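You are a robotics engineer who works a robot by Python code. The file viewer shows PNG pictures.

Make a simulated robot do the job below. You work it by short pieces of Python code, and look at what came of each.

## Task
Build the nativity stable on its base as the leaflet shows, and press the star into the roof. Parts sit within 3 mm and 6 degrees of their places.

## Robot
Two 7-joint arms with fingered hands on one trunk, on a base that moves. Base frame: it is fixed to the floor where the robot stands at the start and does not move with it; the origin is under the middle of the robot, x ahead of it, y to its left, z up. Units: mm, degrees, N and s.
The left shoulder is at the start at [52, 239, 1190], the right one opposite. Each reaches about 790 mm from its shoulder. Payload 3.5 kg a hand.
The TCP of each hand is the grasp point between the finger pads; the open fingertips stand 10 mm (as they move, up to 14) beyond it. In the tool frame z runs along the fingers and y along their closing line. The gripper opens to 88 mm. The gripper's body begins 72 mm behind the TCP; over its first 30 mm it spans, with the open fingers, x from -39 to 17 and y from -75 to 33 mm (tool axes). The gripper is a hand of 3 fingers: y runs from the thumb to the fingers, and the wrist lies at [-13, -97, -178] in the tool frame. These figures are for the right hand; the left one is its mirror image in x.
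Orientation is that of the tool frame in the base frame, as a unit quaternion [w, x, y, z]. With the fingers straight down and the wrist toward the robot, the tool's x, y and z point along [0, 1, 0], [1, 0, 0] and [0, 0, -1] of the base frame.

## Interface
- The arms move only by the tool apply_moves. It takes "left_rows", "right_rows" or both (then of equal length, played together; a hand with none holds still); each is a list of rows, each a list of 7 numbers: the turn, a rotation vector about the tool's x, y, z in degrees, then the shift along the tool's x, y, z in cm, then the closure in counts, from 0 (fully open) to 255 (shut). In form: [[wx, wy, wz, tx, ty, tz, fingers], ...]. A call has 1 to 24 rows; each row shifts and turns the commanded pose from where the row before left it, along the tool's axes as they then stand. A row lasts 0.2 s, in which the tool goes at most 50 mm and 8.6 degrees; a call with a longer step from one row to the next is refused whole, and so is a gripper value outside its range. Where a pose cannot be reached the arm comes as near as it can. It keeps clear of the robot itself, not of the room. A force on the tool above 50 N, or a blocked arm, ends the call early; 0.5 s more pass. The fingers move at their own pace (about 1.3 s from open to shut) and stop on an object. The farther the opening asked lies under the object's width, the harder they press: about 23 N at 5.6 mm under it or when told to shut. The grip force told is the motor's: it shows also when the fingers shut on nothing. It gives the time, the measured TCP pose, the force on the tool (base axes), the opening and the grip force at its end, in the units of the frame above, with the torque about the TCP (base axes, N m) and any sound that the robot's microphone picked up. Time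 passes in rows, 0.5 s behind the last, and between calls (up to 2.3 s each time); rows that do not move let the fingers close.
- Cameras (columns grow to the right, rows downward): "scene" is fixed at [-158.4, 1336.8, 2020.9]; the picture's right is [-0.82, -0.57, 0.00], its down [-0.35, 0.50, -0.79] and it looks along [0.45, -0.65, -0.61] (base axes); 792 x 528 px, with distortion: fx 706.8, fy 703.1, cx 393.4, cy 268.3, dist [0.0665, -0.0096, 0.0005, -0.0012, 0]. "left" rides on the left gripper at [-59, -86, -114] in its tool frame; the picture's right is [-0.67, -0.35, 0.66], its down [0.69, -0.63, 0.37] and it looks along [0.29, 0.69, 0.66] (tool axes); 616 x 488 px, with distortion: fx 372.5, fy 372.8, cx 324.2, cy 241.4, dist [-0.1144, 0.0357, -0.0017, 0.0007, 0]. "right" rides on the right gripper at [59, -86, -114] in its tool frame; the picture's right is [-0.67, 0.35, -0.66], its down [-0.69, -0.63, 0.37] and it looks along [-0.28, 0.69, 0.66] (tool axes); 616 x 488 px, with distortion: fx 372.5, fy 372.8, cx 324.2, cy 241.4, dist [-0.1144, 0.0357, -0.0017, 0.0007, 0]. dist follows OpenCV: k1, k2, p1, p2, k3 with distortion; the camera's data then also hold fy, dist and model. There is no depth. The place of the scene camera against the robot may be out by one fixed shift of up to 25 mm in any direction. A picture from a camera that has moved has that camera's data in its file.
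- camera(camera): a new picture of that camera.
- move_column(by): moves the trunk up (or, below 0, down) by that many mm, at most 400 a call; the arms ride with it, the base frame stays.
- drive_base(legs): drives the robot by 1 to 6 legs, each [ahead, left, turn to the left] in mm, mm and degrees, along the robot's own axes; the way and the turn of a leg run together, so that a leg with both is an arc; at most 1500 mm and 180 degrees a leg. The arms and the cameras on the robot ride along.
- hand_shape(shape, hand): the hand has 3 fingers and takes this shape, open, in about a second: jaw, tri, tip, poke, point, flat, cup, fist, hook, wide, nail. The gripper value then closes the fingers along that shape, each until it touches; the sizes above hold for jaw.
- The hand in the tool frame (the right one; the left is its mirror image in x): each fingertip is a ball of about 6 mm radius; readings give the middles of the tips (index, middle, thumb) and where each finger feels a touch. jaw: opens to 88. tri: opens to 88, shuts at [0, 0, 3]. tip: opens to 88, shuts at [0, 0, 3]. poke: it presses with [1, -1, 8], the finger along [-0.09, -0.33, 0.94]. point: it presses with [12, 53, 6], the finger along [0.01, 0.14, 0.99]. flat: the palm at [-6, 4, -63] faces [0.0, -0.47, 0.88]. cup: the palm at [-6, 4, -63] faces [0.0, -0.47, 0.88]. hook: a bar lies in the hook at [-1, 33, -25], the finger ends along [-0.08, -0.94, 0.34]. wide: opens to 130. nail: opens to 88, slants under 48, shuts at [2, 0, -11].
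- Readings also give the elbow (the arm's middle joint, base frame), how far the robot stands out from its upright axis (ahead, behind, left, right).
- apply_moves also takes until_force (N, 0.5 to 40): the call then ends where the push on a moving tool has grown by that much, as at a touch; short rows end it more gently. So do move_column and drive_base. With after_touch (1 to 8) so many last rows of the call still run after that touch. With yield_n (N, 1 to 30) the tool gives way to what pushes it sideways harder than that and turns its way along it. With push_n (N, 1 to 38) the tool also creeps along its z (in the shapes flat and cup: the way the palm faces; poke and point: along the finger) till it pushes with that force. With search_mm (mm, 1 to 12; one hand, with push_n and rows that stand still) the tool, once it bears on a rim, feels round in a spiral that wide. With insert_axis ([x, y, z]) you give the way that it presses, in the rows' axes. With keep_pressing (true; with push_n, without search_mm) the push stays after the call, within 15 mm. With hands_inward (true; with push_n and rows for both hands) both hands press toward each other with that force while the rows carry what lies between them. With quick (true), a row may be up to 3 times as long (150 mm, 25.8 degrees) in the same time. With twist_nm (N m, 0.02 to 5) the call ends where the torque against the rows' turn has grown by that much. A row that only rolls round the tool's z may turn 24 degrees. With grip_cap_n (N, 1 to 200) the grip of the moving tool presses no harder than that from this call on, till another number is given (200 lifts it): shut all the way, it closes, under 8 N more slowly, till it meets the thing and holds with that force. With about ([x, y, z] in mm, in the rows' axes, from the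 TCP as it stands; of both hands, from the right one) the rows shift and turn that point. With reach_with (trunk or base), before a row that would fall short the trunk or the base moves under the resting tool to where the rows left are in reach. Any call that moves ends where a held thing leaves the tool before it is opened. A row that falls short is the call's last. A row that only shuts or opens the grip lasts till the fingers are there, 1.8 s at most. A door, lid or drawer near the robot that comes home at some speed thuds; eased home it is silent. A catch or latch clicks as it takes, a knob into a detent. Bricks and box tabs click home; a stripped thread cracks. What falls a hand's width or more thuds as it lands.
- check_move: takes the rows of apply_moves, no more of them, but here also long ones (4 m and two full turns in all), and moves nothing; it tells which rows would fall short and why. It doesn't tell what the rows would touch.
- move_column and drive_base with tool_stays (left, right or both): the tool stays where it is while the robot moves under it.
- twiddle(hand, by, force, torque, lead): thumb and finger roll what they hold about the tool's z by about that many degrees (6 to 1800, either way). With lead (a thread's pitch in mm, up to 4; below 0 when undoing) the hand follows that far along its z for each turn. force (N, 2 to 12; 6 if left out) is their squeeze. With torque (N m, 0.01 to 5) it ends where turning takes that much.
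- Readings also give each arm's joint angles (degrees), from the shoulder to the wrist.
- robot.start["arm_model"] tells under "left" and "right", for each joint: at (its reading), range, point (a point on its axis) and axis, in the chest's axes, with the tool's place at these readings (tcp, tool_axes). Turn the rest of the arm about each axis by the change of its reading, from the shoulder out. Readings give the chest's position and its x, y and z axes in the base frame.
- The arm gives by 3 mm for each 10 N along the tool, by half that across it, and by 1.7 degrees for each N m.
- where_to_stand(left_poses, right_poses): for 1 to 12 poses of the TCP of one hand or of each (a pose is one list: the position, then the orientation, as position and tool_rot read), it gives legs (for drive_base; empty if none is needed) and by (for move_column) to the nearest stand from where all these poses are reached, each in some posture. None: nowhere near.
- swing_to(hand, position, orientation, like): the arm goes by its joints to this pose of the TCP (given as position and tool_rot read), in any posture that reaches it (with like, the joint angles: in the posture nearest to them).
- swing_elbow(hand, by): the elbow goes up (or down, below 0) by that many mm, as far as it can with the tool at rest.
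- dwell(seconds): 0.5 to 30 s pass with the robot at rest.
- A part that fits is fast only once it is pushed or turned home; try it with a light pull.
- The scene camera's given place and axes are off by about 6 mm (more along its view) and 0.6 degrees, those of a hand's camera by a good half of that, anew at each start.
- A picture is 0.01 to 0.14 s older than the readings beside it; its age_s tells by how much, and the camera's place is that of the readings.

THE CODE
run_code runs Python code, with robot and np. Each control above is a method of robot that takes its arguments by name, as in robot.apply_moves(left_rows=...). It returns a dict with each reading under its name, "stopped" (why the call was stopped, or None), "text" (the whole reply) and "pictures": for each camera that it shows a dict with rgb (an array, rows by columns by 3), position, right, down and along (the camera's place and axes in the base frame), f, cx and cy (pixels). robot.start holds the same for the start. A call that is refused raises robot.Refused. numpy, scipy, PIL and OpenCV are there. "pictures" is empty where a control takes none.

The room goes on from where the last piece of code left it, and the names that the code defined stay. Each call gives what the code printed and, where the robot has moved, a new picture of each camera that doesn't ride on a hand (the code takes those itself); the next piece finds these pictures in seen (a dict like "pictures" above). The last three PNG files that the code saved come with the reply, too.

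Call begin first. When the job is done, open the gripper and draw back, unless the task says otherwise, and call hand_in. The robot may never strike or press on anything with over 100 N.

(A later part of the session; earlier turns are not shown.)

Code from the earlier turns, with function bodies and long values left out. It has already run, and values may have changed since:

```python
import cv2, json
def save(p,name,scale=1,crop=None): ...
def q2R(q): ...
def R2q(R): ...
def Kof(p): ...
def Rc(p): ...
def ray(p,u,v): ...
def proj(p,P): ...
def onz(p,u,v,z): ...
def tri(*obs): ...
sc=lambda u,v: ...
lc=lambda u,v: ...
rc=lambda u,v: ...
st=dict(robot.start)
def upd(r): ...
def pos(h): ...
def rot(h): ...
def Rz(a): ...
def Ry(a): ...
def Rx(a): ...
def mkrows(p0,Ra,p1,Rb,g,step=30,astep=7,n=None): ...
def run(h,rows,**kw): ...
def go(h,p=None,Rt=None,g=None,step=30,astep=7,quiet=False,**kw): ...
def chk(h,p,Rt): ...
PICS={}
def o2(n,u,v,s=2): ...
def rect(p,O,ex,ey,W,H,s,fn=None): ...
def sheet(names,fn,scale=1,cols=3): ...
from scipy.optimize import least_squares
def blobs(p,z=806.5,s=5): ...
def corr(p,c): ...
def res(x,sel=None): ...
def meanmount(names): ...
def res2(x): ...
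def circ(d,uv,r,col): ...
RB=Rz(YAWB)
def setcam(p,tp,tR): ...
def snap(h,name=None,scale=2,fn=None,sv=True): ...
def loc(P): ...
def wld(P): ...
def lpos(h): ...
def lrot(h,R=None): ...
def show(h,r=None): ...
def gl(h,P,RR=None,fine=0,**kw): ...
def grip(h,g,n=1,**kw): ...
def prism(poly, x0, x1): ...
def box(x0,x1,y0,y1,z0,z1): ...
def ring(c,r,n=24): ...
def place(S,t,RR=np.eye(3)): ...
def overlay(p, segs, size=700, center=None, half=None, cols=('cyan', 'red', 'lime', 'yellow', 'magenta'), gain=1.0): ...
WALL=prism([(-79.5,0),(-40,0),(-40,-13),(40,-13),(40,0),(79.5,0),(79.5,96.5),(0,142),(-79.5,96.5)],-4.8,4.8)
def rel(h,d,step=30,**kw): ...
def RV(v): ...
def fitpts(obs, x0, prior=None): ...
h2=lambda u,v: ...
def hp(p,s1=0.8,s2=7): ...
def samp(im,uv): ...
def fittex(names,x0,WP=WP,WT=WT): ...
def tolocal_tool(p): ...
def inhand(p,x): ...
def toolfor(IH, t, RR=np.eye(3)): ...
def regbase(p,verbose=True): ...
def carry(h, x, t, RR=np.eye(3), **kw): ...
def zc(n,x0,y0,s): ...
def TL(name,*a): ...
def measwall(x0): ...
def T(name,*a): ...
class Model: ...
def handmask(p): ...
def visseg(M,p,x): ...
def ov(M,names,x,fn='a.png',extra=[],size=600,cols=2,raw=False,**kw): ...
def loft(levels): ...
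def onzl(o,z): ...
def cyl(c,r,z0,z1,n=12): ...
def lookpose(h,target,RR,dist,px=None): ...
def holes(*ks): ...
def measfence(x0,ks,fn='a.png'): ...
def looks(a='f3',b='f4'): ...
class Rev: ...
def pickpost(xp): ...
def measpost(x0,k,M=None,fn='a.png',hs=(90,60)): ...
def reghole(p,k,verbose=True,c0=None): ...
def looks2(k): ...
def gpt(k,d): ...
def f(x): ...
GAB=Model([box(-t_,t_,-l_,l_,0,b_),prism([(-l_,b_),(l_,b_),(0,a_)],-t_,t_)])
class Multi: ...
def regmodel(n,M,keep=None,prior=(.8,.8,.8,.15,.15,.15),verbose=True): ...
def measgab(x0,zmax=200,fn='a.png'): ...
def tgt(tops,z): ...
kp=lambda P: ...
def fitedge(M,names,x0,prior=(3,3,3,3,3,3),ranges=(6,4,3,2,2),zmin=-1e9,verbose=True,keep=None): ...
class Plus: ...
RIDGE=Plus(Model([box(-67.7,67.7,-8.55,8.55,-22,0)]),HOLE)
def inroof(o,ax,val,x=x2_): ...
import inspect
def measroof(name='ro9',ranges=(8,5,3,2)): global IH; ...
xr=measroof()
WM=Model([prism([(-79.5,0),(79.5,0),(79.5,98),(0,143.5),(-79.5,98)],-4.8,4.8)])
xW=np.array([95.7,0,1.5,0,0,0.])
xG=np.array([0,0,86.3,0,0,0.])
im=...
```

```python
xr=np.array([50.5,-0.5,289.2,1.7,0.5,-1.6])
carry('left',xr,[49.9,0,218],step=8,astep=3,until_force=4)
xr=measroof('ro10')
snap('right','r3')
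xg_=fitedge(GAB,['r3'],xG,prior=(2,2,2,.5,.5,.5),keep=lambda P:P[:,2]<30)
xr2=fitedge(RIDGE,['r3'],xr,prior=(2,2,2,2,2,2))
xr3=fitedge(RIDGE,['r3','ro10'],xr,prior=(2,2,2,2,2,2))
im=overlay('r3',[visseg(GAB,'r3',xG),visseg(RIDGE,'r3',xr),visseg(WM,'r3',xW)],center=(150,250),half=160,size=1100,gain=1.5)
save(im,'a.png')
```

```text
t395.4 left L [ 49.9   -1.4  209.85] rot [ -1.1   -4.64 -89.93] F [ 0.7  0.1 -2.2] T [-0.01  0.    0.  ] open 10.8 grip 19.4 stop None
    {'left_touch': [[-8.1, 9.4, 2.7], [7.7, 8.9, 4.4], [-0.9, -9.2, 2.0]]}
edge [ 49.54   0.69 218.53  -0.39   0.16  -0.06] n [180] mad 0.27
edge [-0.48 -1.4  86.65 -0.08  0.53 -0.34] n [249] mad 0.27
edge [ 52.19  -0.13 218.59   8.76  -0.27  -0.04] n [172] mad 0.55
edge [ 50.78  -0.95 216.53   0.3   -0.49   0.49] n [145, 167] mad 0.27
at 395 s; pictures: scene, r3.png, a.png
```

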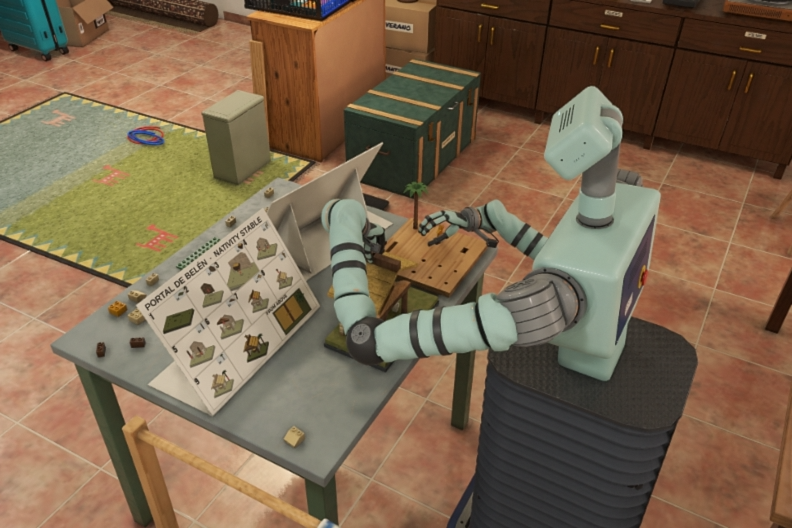

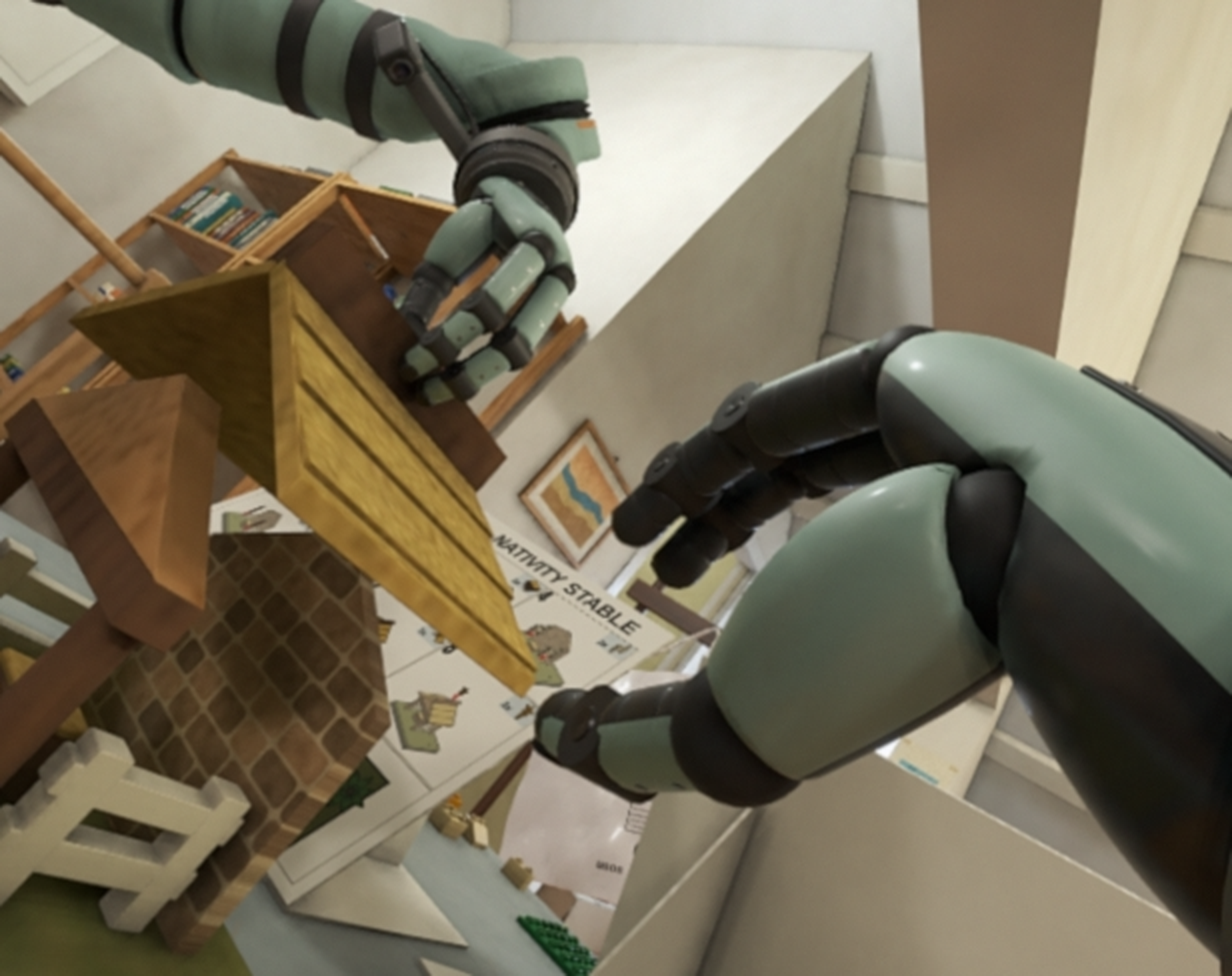

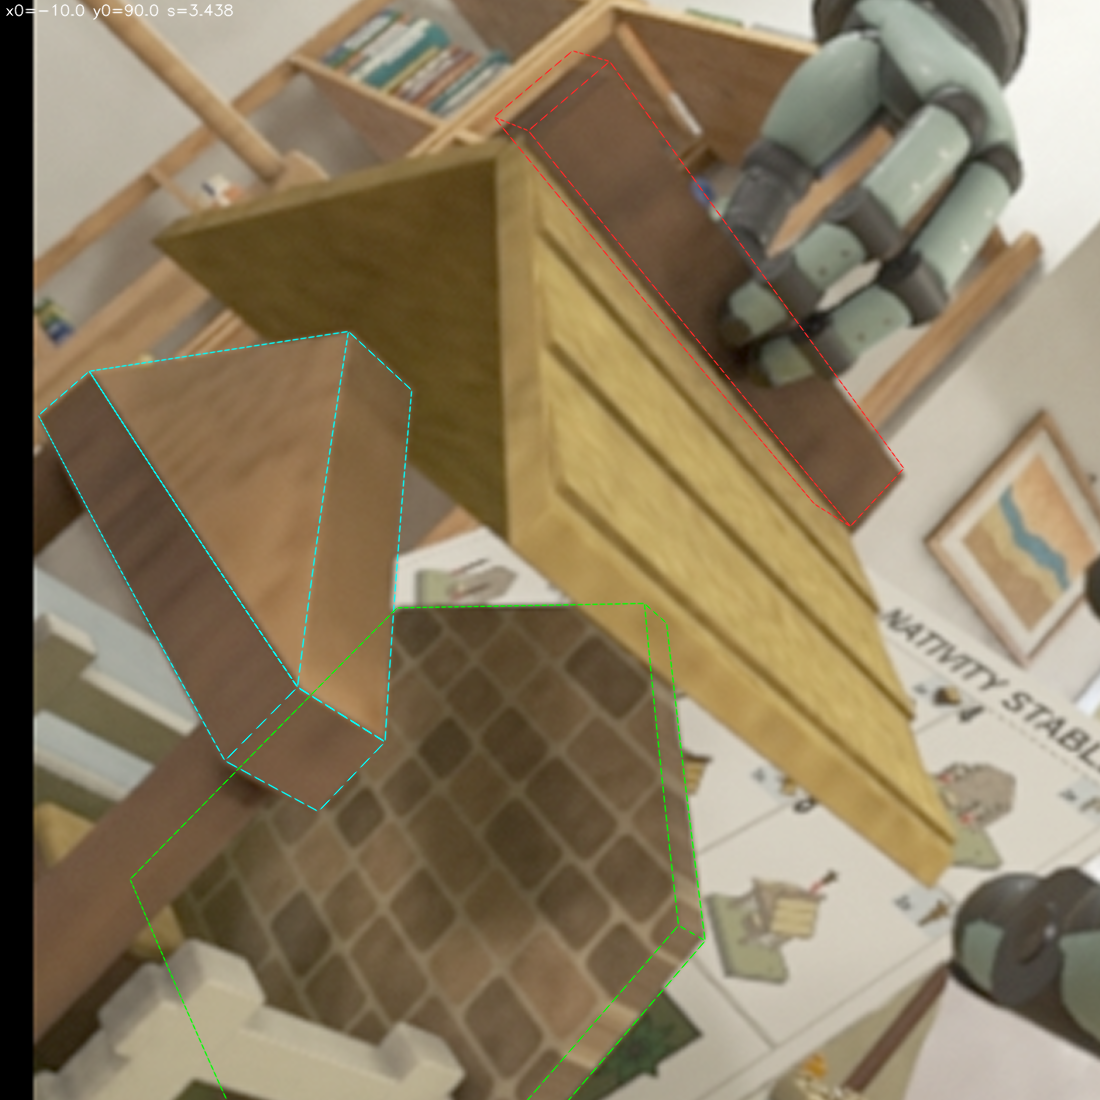

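```python
def zoom(n,c,half=20,size=400,gain=1.6):
    return overlay(n,[np.zeros((0,2,3))],center=c,half=half,size=size,gain=gain,cols=())
z3=lambda u,v:(-10+u/3.438,90+v/3.438); z2=lambda u,v:(-10+u/3.056,30+v/3.056)
ims=[zoom('r3',z3(*c)) for c in [(155,243),(510,150),(525,520),(940,870),(595,70),(901,472)]]+[zoom('r2',z2(*c)) for c in [(353,225),(670,125),(735,350),(617,535),(735,75),(949,455)]]
sheet(ims,'a.png',1,3)
```

```text
at 395 s; pictures: a.png
```

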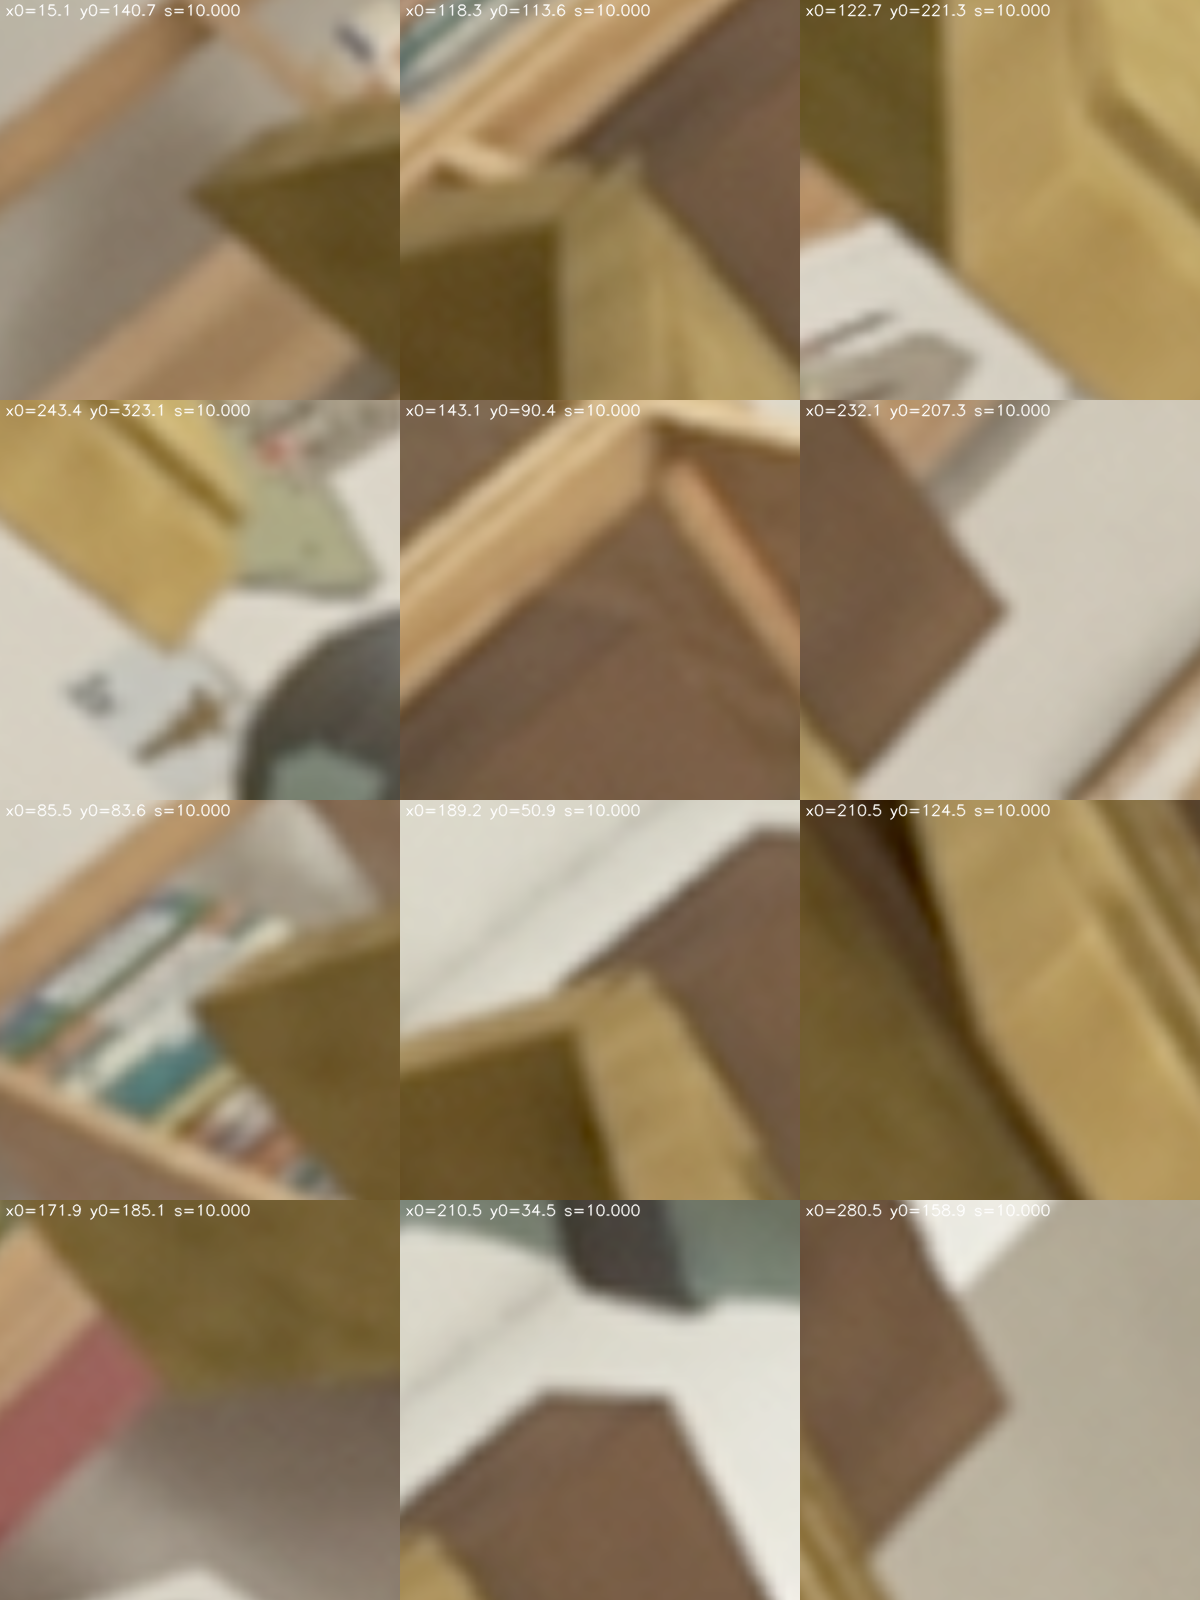

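```python
pk={'r3':dict(LFB=(33.6,159.9),AF=(134.1,135.8),RFB=(137.9,248.8),RBB=(260.6,348.6),tFR=(168.1,112.2),tBR=(253.3,228.3)),
    'r2':dict(LFB=(104.3,104.4),AF=(207,73.2),RFB=(228,148.5),LBB=(189.1,204.9),tFL=(225,53.3),tFR=(237.5,54.1),tBR=(301.7,179.4))}
lp={'r2':'ro9','r3':'ro10'}
def rp(L,W,D,A,w=8.55): return dict(LFB=(-L,W,-D),LBB=(L,W,-D),RFB=(-L,-W,-D),RBB=(L,-W,-D),AF=(-L,0,-A),tFR=(-L,-w,0),tFL=(-L,w,0),tBR=(L,-w,0))
t3,R3=tolocal_tool(PICS['ro10'])
def f(v,Lp=None):
    o=[];M=rp(*v[6:10])
    for n in pk:
        t,Rt=tolocal_tool(PICS[lp[n]])
        for k,uv in pk[n].items():
            X=v[:3]+RV(v[3:6])@np.array(M[k]);X=t+Rt@R3.T@(X-t3)
            o+=list(proj(PICS[n],wld(X))[0]-uv)
    if Lp: o.append((v[6]-Lp)*20)
    return np.array(o)
for Lp in (None,67.7,66.5,65.5):
    s=least_squares(f,np.r_[xr,67.7,95,83,30],args=(Lp,));print(Lp,s.x,np.sqrt(np.mean(s.fun**2)).round(2))
print(s.fun.round(1))
```

```text
None [ 51.62  -0.45 216.96  -1.63  -0.43   0.61  67.77  99.51  82.81  26.68] 0.32
67.7 [ 51.52  -0.58 216.91  -1.63  -0.43   0.6   67.7   99.49  82.77  26.66] 0.32
66.5 [ 49.68  -2.95 215.91  -1.64  -0.4    0.37  66.51  99.12  82.    26.3 ] 0.5
65.5 [ 48.14  -4.93 215.09  -1.65  -0.37   0.19  65.52  98.8   81.36  25.99] 0.77
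[ 0.5  1.4  0.3  0.4 -0.2  1.2 -0.8  0.4 -0.4  1.2 -0.6 -0.5  0.2  0.   0.1  0.   0.6 -2.1 -0.2 -1.3  0.4  0.1  0.4 -0.1 -0.3 -1.4  0.3]
at 395 s; pictures: none, as the robot has not moved
```

```python
xr=np.array([51.2,-0.2,217.2,-1.4,-0.3,0.45])
carry('left',xr,[49.7,-0.3,200],step=4,astep=2,until_force=3)
snap('right','r4',sv=False);snap('left','ro11',sv=False)
print(st['left_ft_force'])
M_=rp(67.77,99.5,82.8,26.7)
ROOFS=np.array([(M_[a],M_[b]) for a,b in (('LFB','AF'),('AF','RFB'),('RFB','RBB'),('tFR','tBR'),('tFL','tFR'))],float)
im=overlay('r4',[visseg(GAB,'r4',xG),place(ROOFS,[49.7,-0.3,200],np.eye(3)),visseg(WM,'r4',xW)],center=(150,260),half=150,size=1100,gain=1.5)
save(im,'a.png')
```

```text
t396.8 left L [ 48.13  -0.95 194.15] rot [ -0.78  -3.48 -90.41] F [-0.7  0.3 -1.6] T [ 0.02 -0.02  0.  ] open 10.8 grip 19.8 stop None
    {'left_touch': [[-7.9, 8.5, 2.7], [7.2, 9.6, 3.2], [-1.1, -9.1, 2.4]]}
[-0.7, 0.2, -1.6]
at 397 s; pictures: scene, a.png
```

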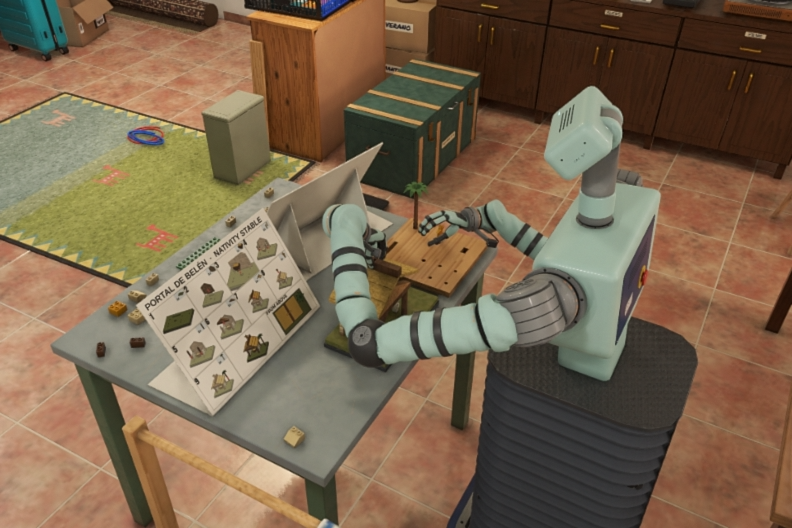

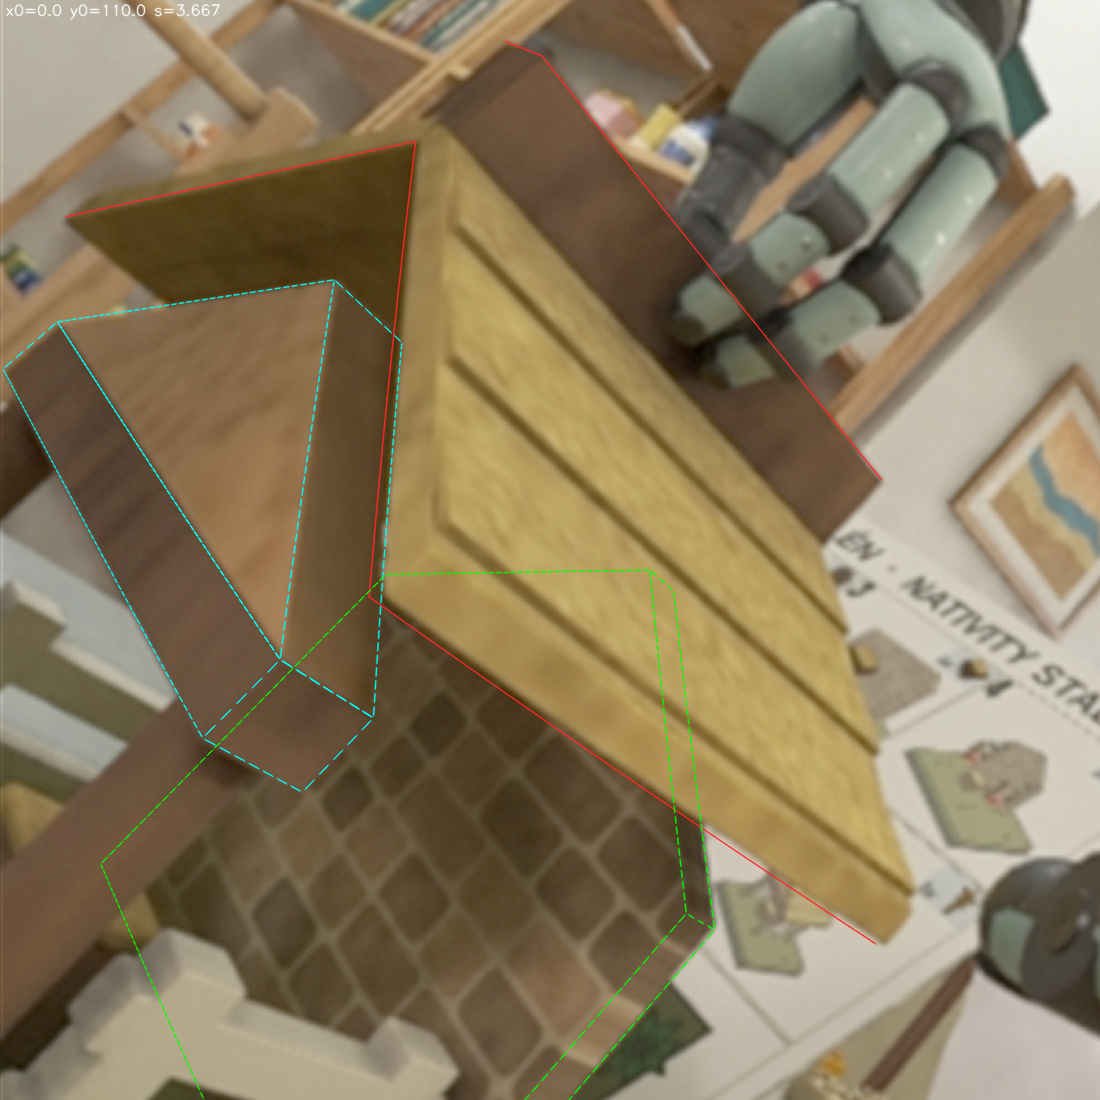

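```python
z0=lpos('left')[2]
r=rel('left',[0,0,-33],step=1.5,until_force=3)
print('went',z0-lpos('left')[2], r.get('sounds'), r['text'][-400:])
snap('right','r5',sv=False)
im=overlay('r5',[visseg(GAB,'r5',xG),place(ROOFS,[49.7,-0.3,172],np.eye(3))],center=(150,280),half=150,size=1100,gain=1.5)
save(im,'a.png')
```

```text
t401.4 left L [ 50.96  -0.69 166.75] rot [ -0.33  -3.41 -90.3 ] F [-0.2  0.2 -1. ] T [0.   0.02 0.01] open 10.9 grip 19.9 stop stopped in row 20 (left hand): the force on the tool changed by as much as was asked; the commanded pose now lies on the row's line, as far along as the tool got
    {'left_touch': [[-7.8, 9.3, 3.1], [7.0, 7.6, 3.7], [-1.1, -8.9, 3.4]], 'stopped in row 20 (left hand)': "the force on the tool changed by as much as was asked; the commanded pose now lies on the row's line, as far along as the tool got"}
went 27.40000000000009 None t (down, up): [-264.0, 191.0]
robot x, y, heading: [107.9, 196.4, 5.1]
stands out: [560.0, 241.0, 411.0, 386.0]
chest position: [112.7, 198.3, 1188.0]
chest axes: [[0.991, 0.088, -0.1004], [-0.0884, 0.9961, 0.0002], [0.1, 0.0086, 0.9949]]
stopped in row 20 (left hand): the force on the tool changed by as much as was asked; the commanded pose now lies on the row's line, as far along as the tool got
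at 402 s; pictures: scene, a.png
```

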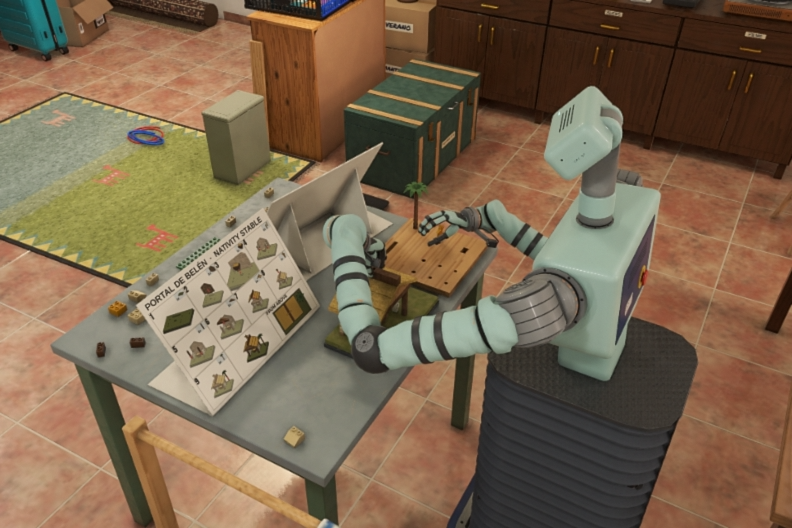

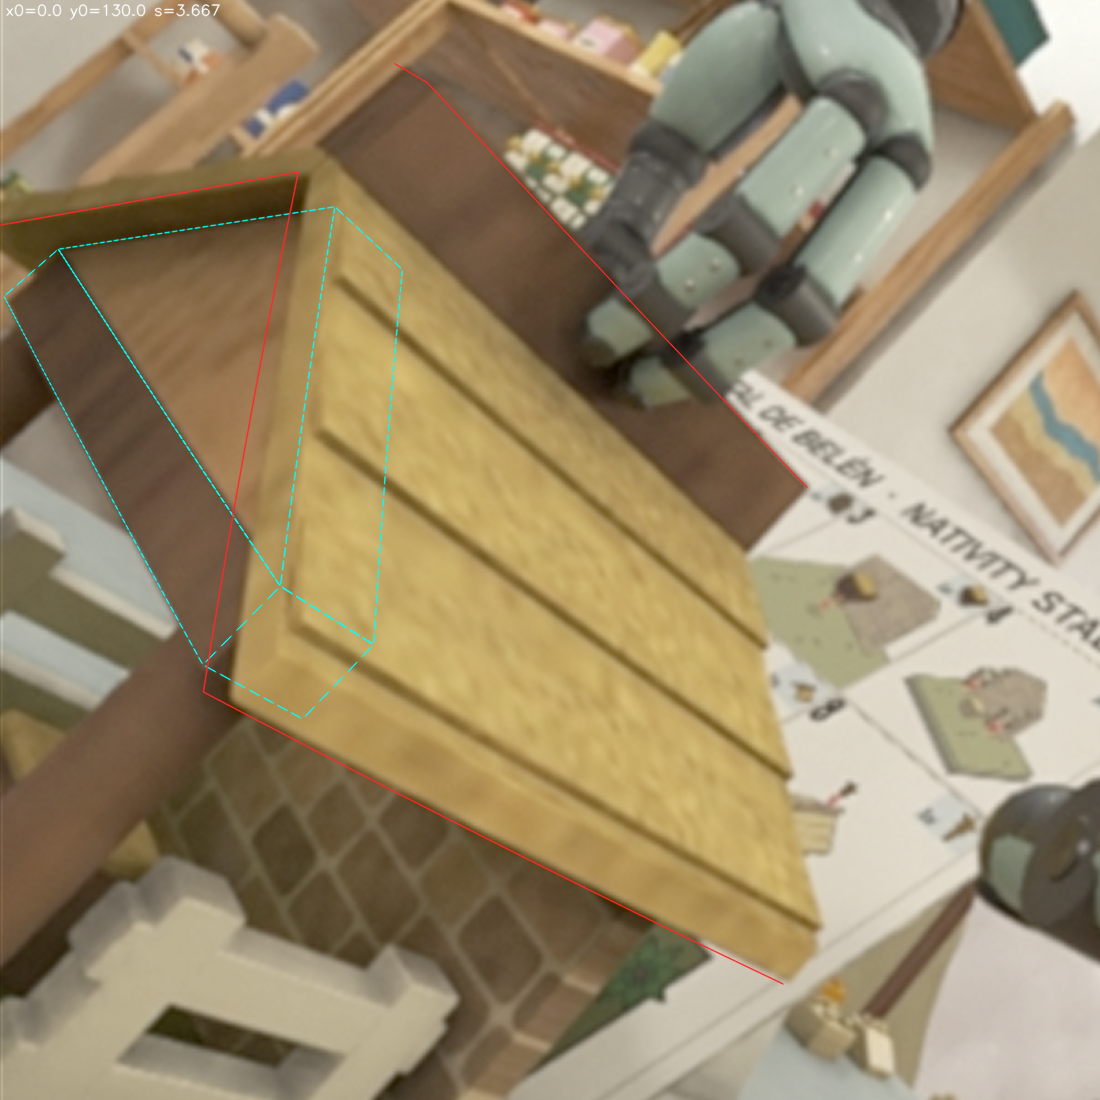

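```python
r=rel('left',[-0.5,0,-5],step=0.8,until_force=6)
th=9.3
sl=np.arctan2(82.8-26.7,99.5);ny,nz=np.sin(sl),np.cos(sl)
ROOFM=Model([prism([(0,-26.7),(99.5,-82.8),(99.5+th*ny,-82.8+th*nz),(0,-26.7+th/nz)],-67.7,67.7),prism([(0,-26.7),(0,-26.7+th/nz),(-99.5-th*ny,-82.8+th*nz),(-99.5,-82.8)],-67.7,67.7),box(-67.7,67.7,-8.55,8.55,-22,0)])
snap('right','r6',sv=False)
kp=lambda P:(P[:,2]>-1)|(P[:,2]<-26.6-np.abs(P[:,1])*np.tan(sl)+.5)
x3=fitedge(ROOFM,['r3'],[51.5,-0.5,217,-1.6,-.4,.6],keep=kp)
x4=fitedge(ROOFM,['r4'],[49.7,-0.3,201,-.6,0,0],keep=kp)
x5=fitedge(ROOFM,['r5'],[52,-0.3,173,0,0,0],keep=kp)
x6=fitedge(ROOFM,['r6'],[52,-0.3,173,0,0,0],keep=kp)
xg_=fitedge(GAB,['r6'],xG,prior=(2,2,2,.5,.5,.5),keep=lambda P:(P[:,2]<14)&(P[:,1]>-60))
im=overlay('r6',[visseg(ROOFM,'r6',x6)],center=(150,280),half=150,size=1100,gain=1.5)
save(im,'a.png')
```

```text
t403.1 left L [ 48.97  -0.52 166.05] rot [ -0.33  -3.41 -90.3 ] F [-0.5  0.1  0.3] T [-0.01  0.04 -0.02] open 11.6 grip 20.1 stop stopped in row 5 (left hand): the force on the tool changed by as much as was asked; the commanded pose now lies on the row's line, as far along as the tool got
    {'left_touch': [[-7.0, 8.1, 3.1], [7.1, 8.6, 3.9], [-0.5, -8.4, 2.2]], 'stopped in row 5 (left hand)': "the force on the tool changed by as much as was asked; the commanded pose now lies on the row's line, as far along as the tool got"}
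edge [ 51.69   0.12 216.8   -1.57  -0.36   0.72] n [216] mad 0.05
edge [ 49.93  -0.78 199.99  -0.6    0.21   0.09] n [203] mad 0.01
edge [ 51.41  -0.21 172.89   0.16   0.28   0.92] n [179] mad 0.05
edge [ 51.52  -0.16 172.67   0.11   0.37   1.3 ] n [179] mad 0.19
edge [ 1.01 -0.42 85.74 -0.05  0.   -0.08] n [53] mad 0.04
at 403 s; pictures: scene, a.png
```

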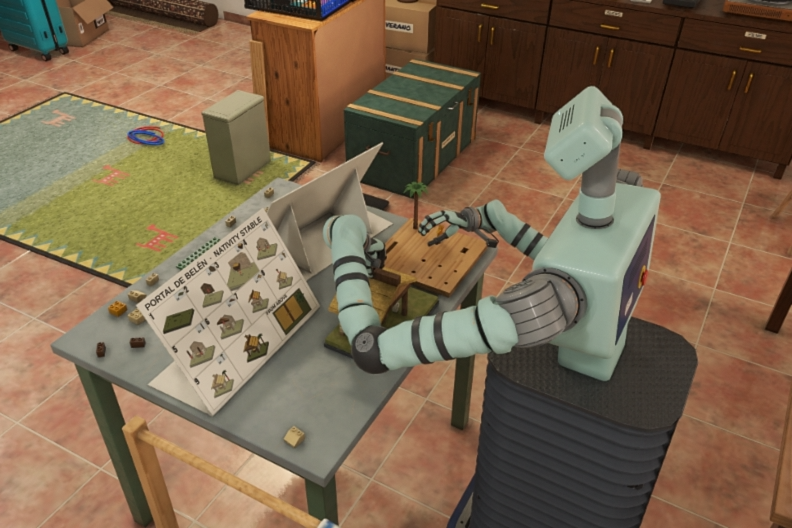

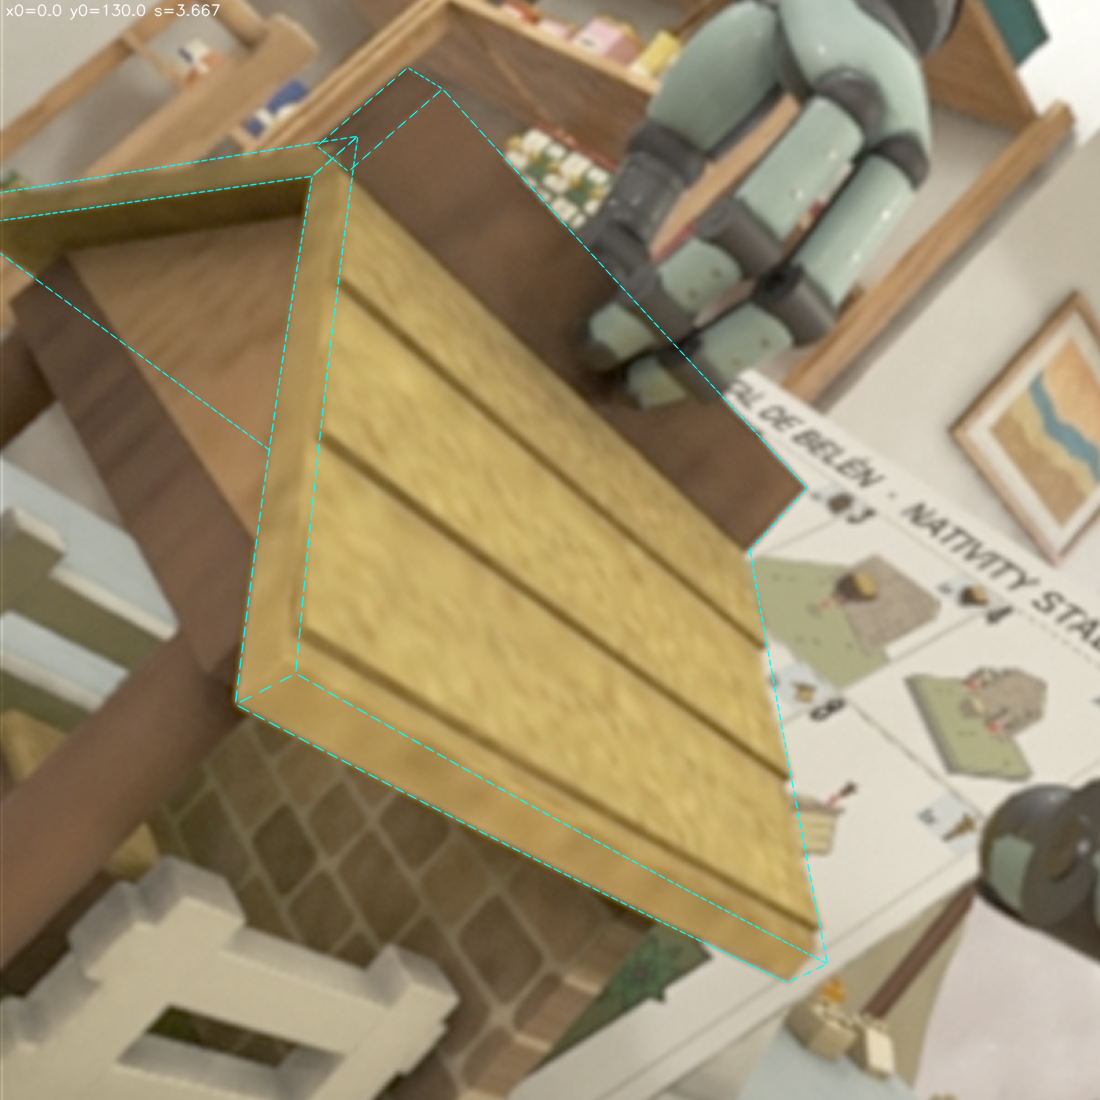

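```python
def anag(a,b,c,half,size=550):
    A=zoom(a,c,half,size,1.6);B=zoom(b,c,half,size,1.6)
    ga=cv2.cvtColor(A,cv2.COLOR_RGB2GRAY).astype(float);gb=cv2.cvtColor(B,cv2.COLOR_RGB2GRAY).astype(float)
    return [A,B,np.dstack([ga,gb,gb]).astype('u1')]
sheet(anag('r4','r6',(45,260),70)+anag('r4','r6',(160,400),50),'a.png',1,3)
kg=lambda P:(P[:,2]<14)&(P[:,1]>-60)
for n in ('r2','r3','r4','r5','r6'): fitedge(GAB,[n],xG,prior=(2,.01,2,.01,.01,.01),keep=kg)
```

```text
edge [ 0.3  -0.   85.76 -0.    0.    0.  ] n [52] mad 0.01
edge [ 0.4  -0.   85.78 -0.    0.    0.  ] n [53] mad 0.02
edge [ 0.63 -0.   85.75 -0.    0.   -0.  ] n [52] mad 0.21
edge [ 0.87 -0.   85.66 -0.    0.   -0.  ] n [53] mad 0.0
edge [ 1.27 -0.   85.62 -0.    0.   -0.  ] n [52] mad 0.04
at 403 s; pictures: a.png
```

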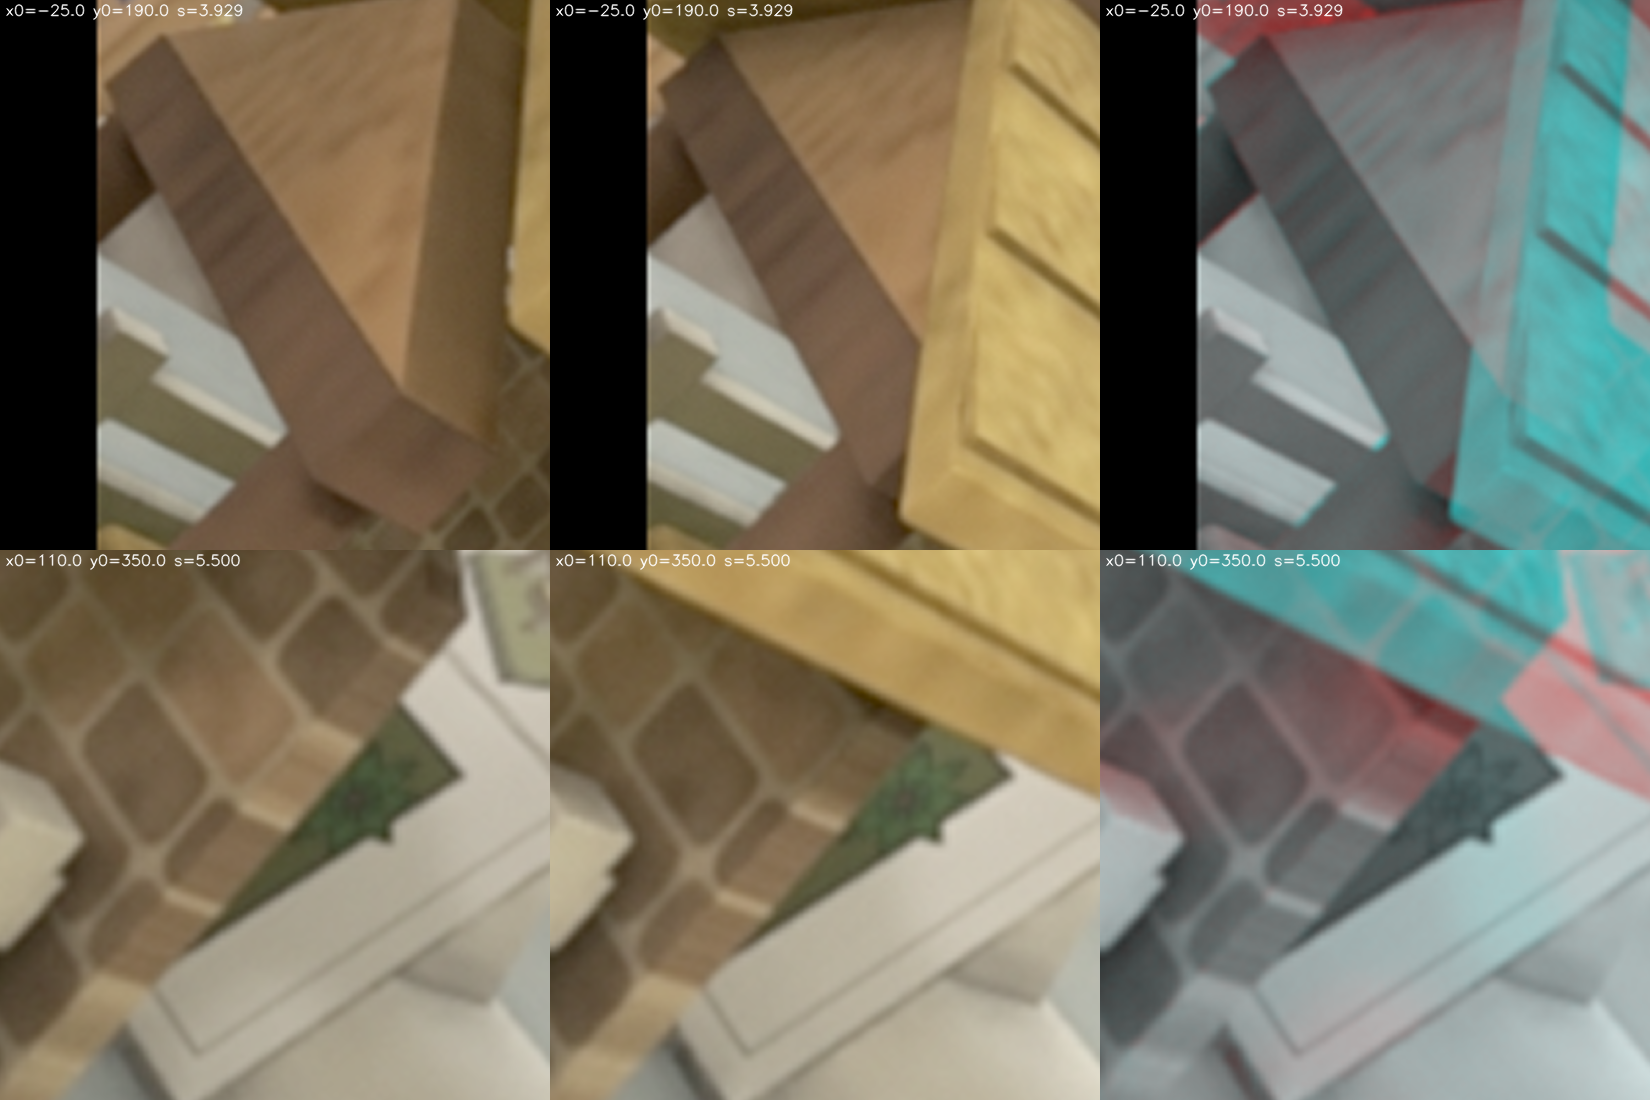

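```python
rel('left',[0,0,2.5],step=1.5)
go('left',pos('left')+RB@[-1.6,0,0],RB@Rz(-1.0)@RB.T@rot('left'),step=0.8,astep=.5,until_force=2.5)
snap('right','r7',sv=False)
x7=fitedge(ROOFM,['r7'],[50,-0.3,174.5,0,0,0],keep=kp)
fitedge(GAB,['r7'],xG,prior=(2,.01,2,.01,.01,.01),keep=kg)
```

```text
t403.8 left L [ 49.09  -1.43 168.95] rot [ -0.33  -3.41 -90.3 ] F [ 0.3 -0.9 -1. ] T [-0.03  0.04  0.01] open 11.6 grip 19.4 stop None
    {'left_touch': [[-6.5, 8.9, 3.1], [7.1, 8.9, 4.2], [0.0, -9.2, 1.2]]}
t404.6 left L [ 48.43  -0.97 168.95] rot [ -0.42  -3.5  -91.1 ] F [-1.1 -0.2 -1.2] T [ 0.01  0.04 -0.01] open 11.6 grip 20.4 stop None
    {'left_touch': [[-7.2, 8.5, 2.7], [7.5, 9.2, 4.4], [-1.1, -8.8, 1.9]]}
edge [ 50.11  -0.89 174.92  -0.43  -0.23   0.64] n [182] mad 0.17
edge [ 0.75 -0.   85.64 -0.   -0.   -0.  ] n [53] mad 0.15
at 405 s; pictures: scene
```

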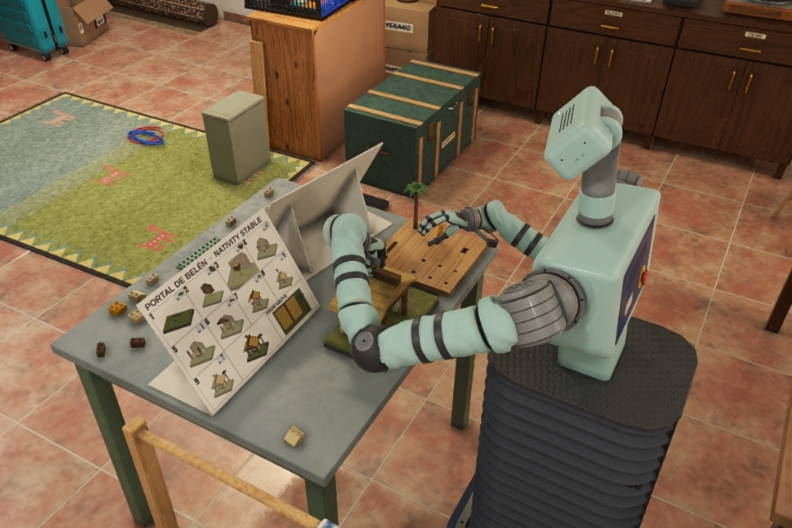

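```python
r=rel('left',[-0.3,0.3,-6],step=0.8,until_force=4)
snap('right','r8',sv=False)
x8=fitedge(ROOFM,['r8'],[50,-0.3,172.7,0,0,0],keep=kp)
fitedge(GAB,['r8'],xG,prior=(2,.01,2,.01,.01,.01),keep=kg)
im=overlay('r8',[visseg(ROOFM,'r8',np.array([49.9,0,172.6,0,0,0]))],center=(150,280),half=150,size=1000,gain=1.5)
save(im,'a.png')
```

```text
t406.7 left L [ 47.81  -0.01 166.65] rot [ -0.42  -3.5  -91.1 ] F [ 0.4  0.1 -0.9] T [ 0.04 -0.03  0.  ] open 11.6 grip 19.8 stop stopped in row 8 (left hand): the force on the tool changed by as much as was asked; the commanded pose now lies on the row's line, as far along as the tool got
    {'left_touch': [[-6.7, 9.4, 3.2], [7.3, 8.8, 3.6], [1.7, -8.4, 1.8]], 'stopped in row 8 (left hand)': "the force on the tool changed by as much as was asked; the commanded pose now lies on the row's line, as far along as the tool got"}
edge [ 50.33  -0.18 172.84   0.12  -0.52  -0.68] n [182] mad 0.02
edge [ 0.68 -0.   85.72 -0.   -0.    0.  ] n [51] mad 0.12
at 407 s; pictures: scene, a.png
```

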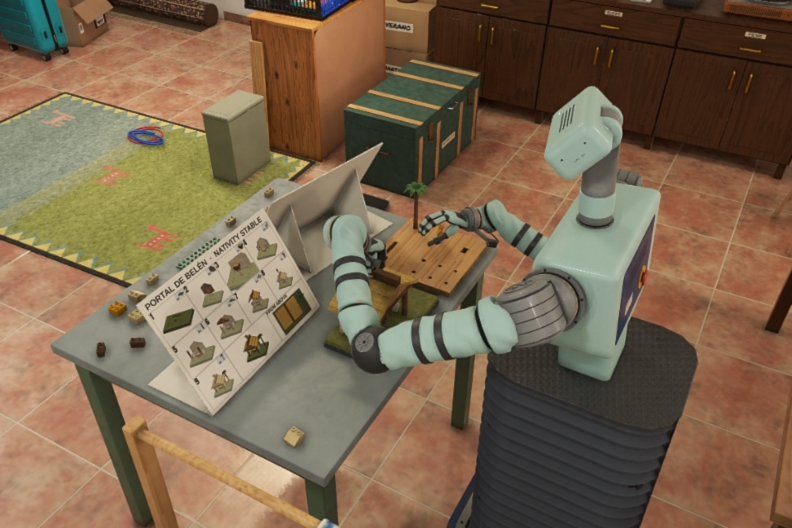

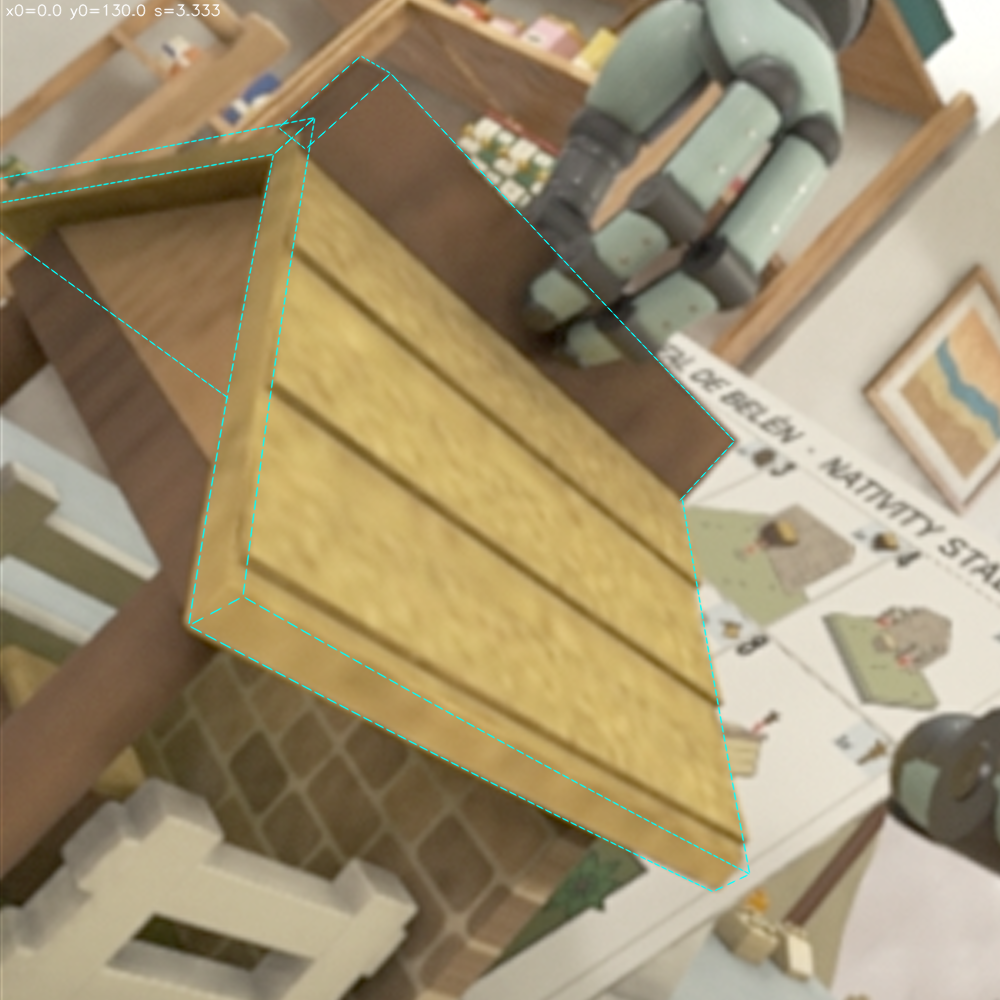

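```python
grip('left',150,n=4)
rel('left',[0,0,70],step=10)
snap('right','r9',sv=False);snap('left','l9')
x9=fitedge(ROOFM,['r9'],[50,-0.3,172.7,0,0,0],keep=kp)
x9l=fitedge(RIDGE,['l9'],[50,-0.3,172.7,0,0,0])
fitedge(GAB,['r9'],xG,prior=(2,.01,2,.01,.01,.01),keep=kg)
im=overlay('r9',[visseg(ROOFM,'r9',np.array([49.9,0,172.6,0,0,0]))],center=(150,280),half=150,size=1000,gain=1.5)
save(im,'a.png')
```

```text
t408.6 left L [ 47.52   0.11 166.15] rot [ -0.42  -3.5  -91.1 ] F [ 0.   0.1 -0.7] T [-0.01  0.01  0.  ] open 37.1 grip 0.0 stop None
    {'left_mean force': [-0.01, -0.08, 0.33], 'right_mean force': [0.2, -0.3, 0.13]}
    tips [[-6.5, 24.2, 2.9], [8.6, 25.1, 2.9], [-0.7, -24.8, 2.1]]
t410.4 left L [ 46.69  -1.32 234.65] rot [ -0.42  -3.5  -91.1 ] F [ 0.1 -0.8  0.5] T [ 0.02 -0.    0.01] open 37.1 grip 0.1 stop None
edge [ 50.44   0.7  172.35   0.13  -0.04   0.16] n [196] mad 0.02
edge [ 48.33   1.3  174.71   0.78   0.37  -0.11] n [203] mad 0.25
edge [ 0.69 -0.   85.63 -0.   -0.   -0.  ] n [52] mad 0.0
at 410 s; pictures: scene, l9.png, a.png
```

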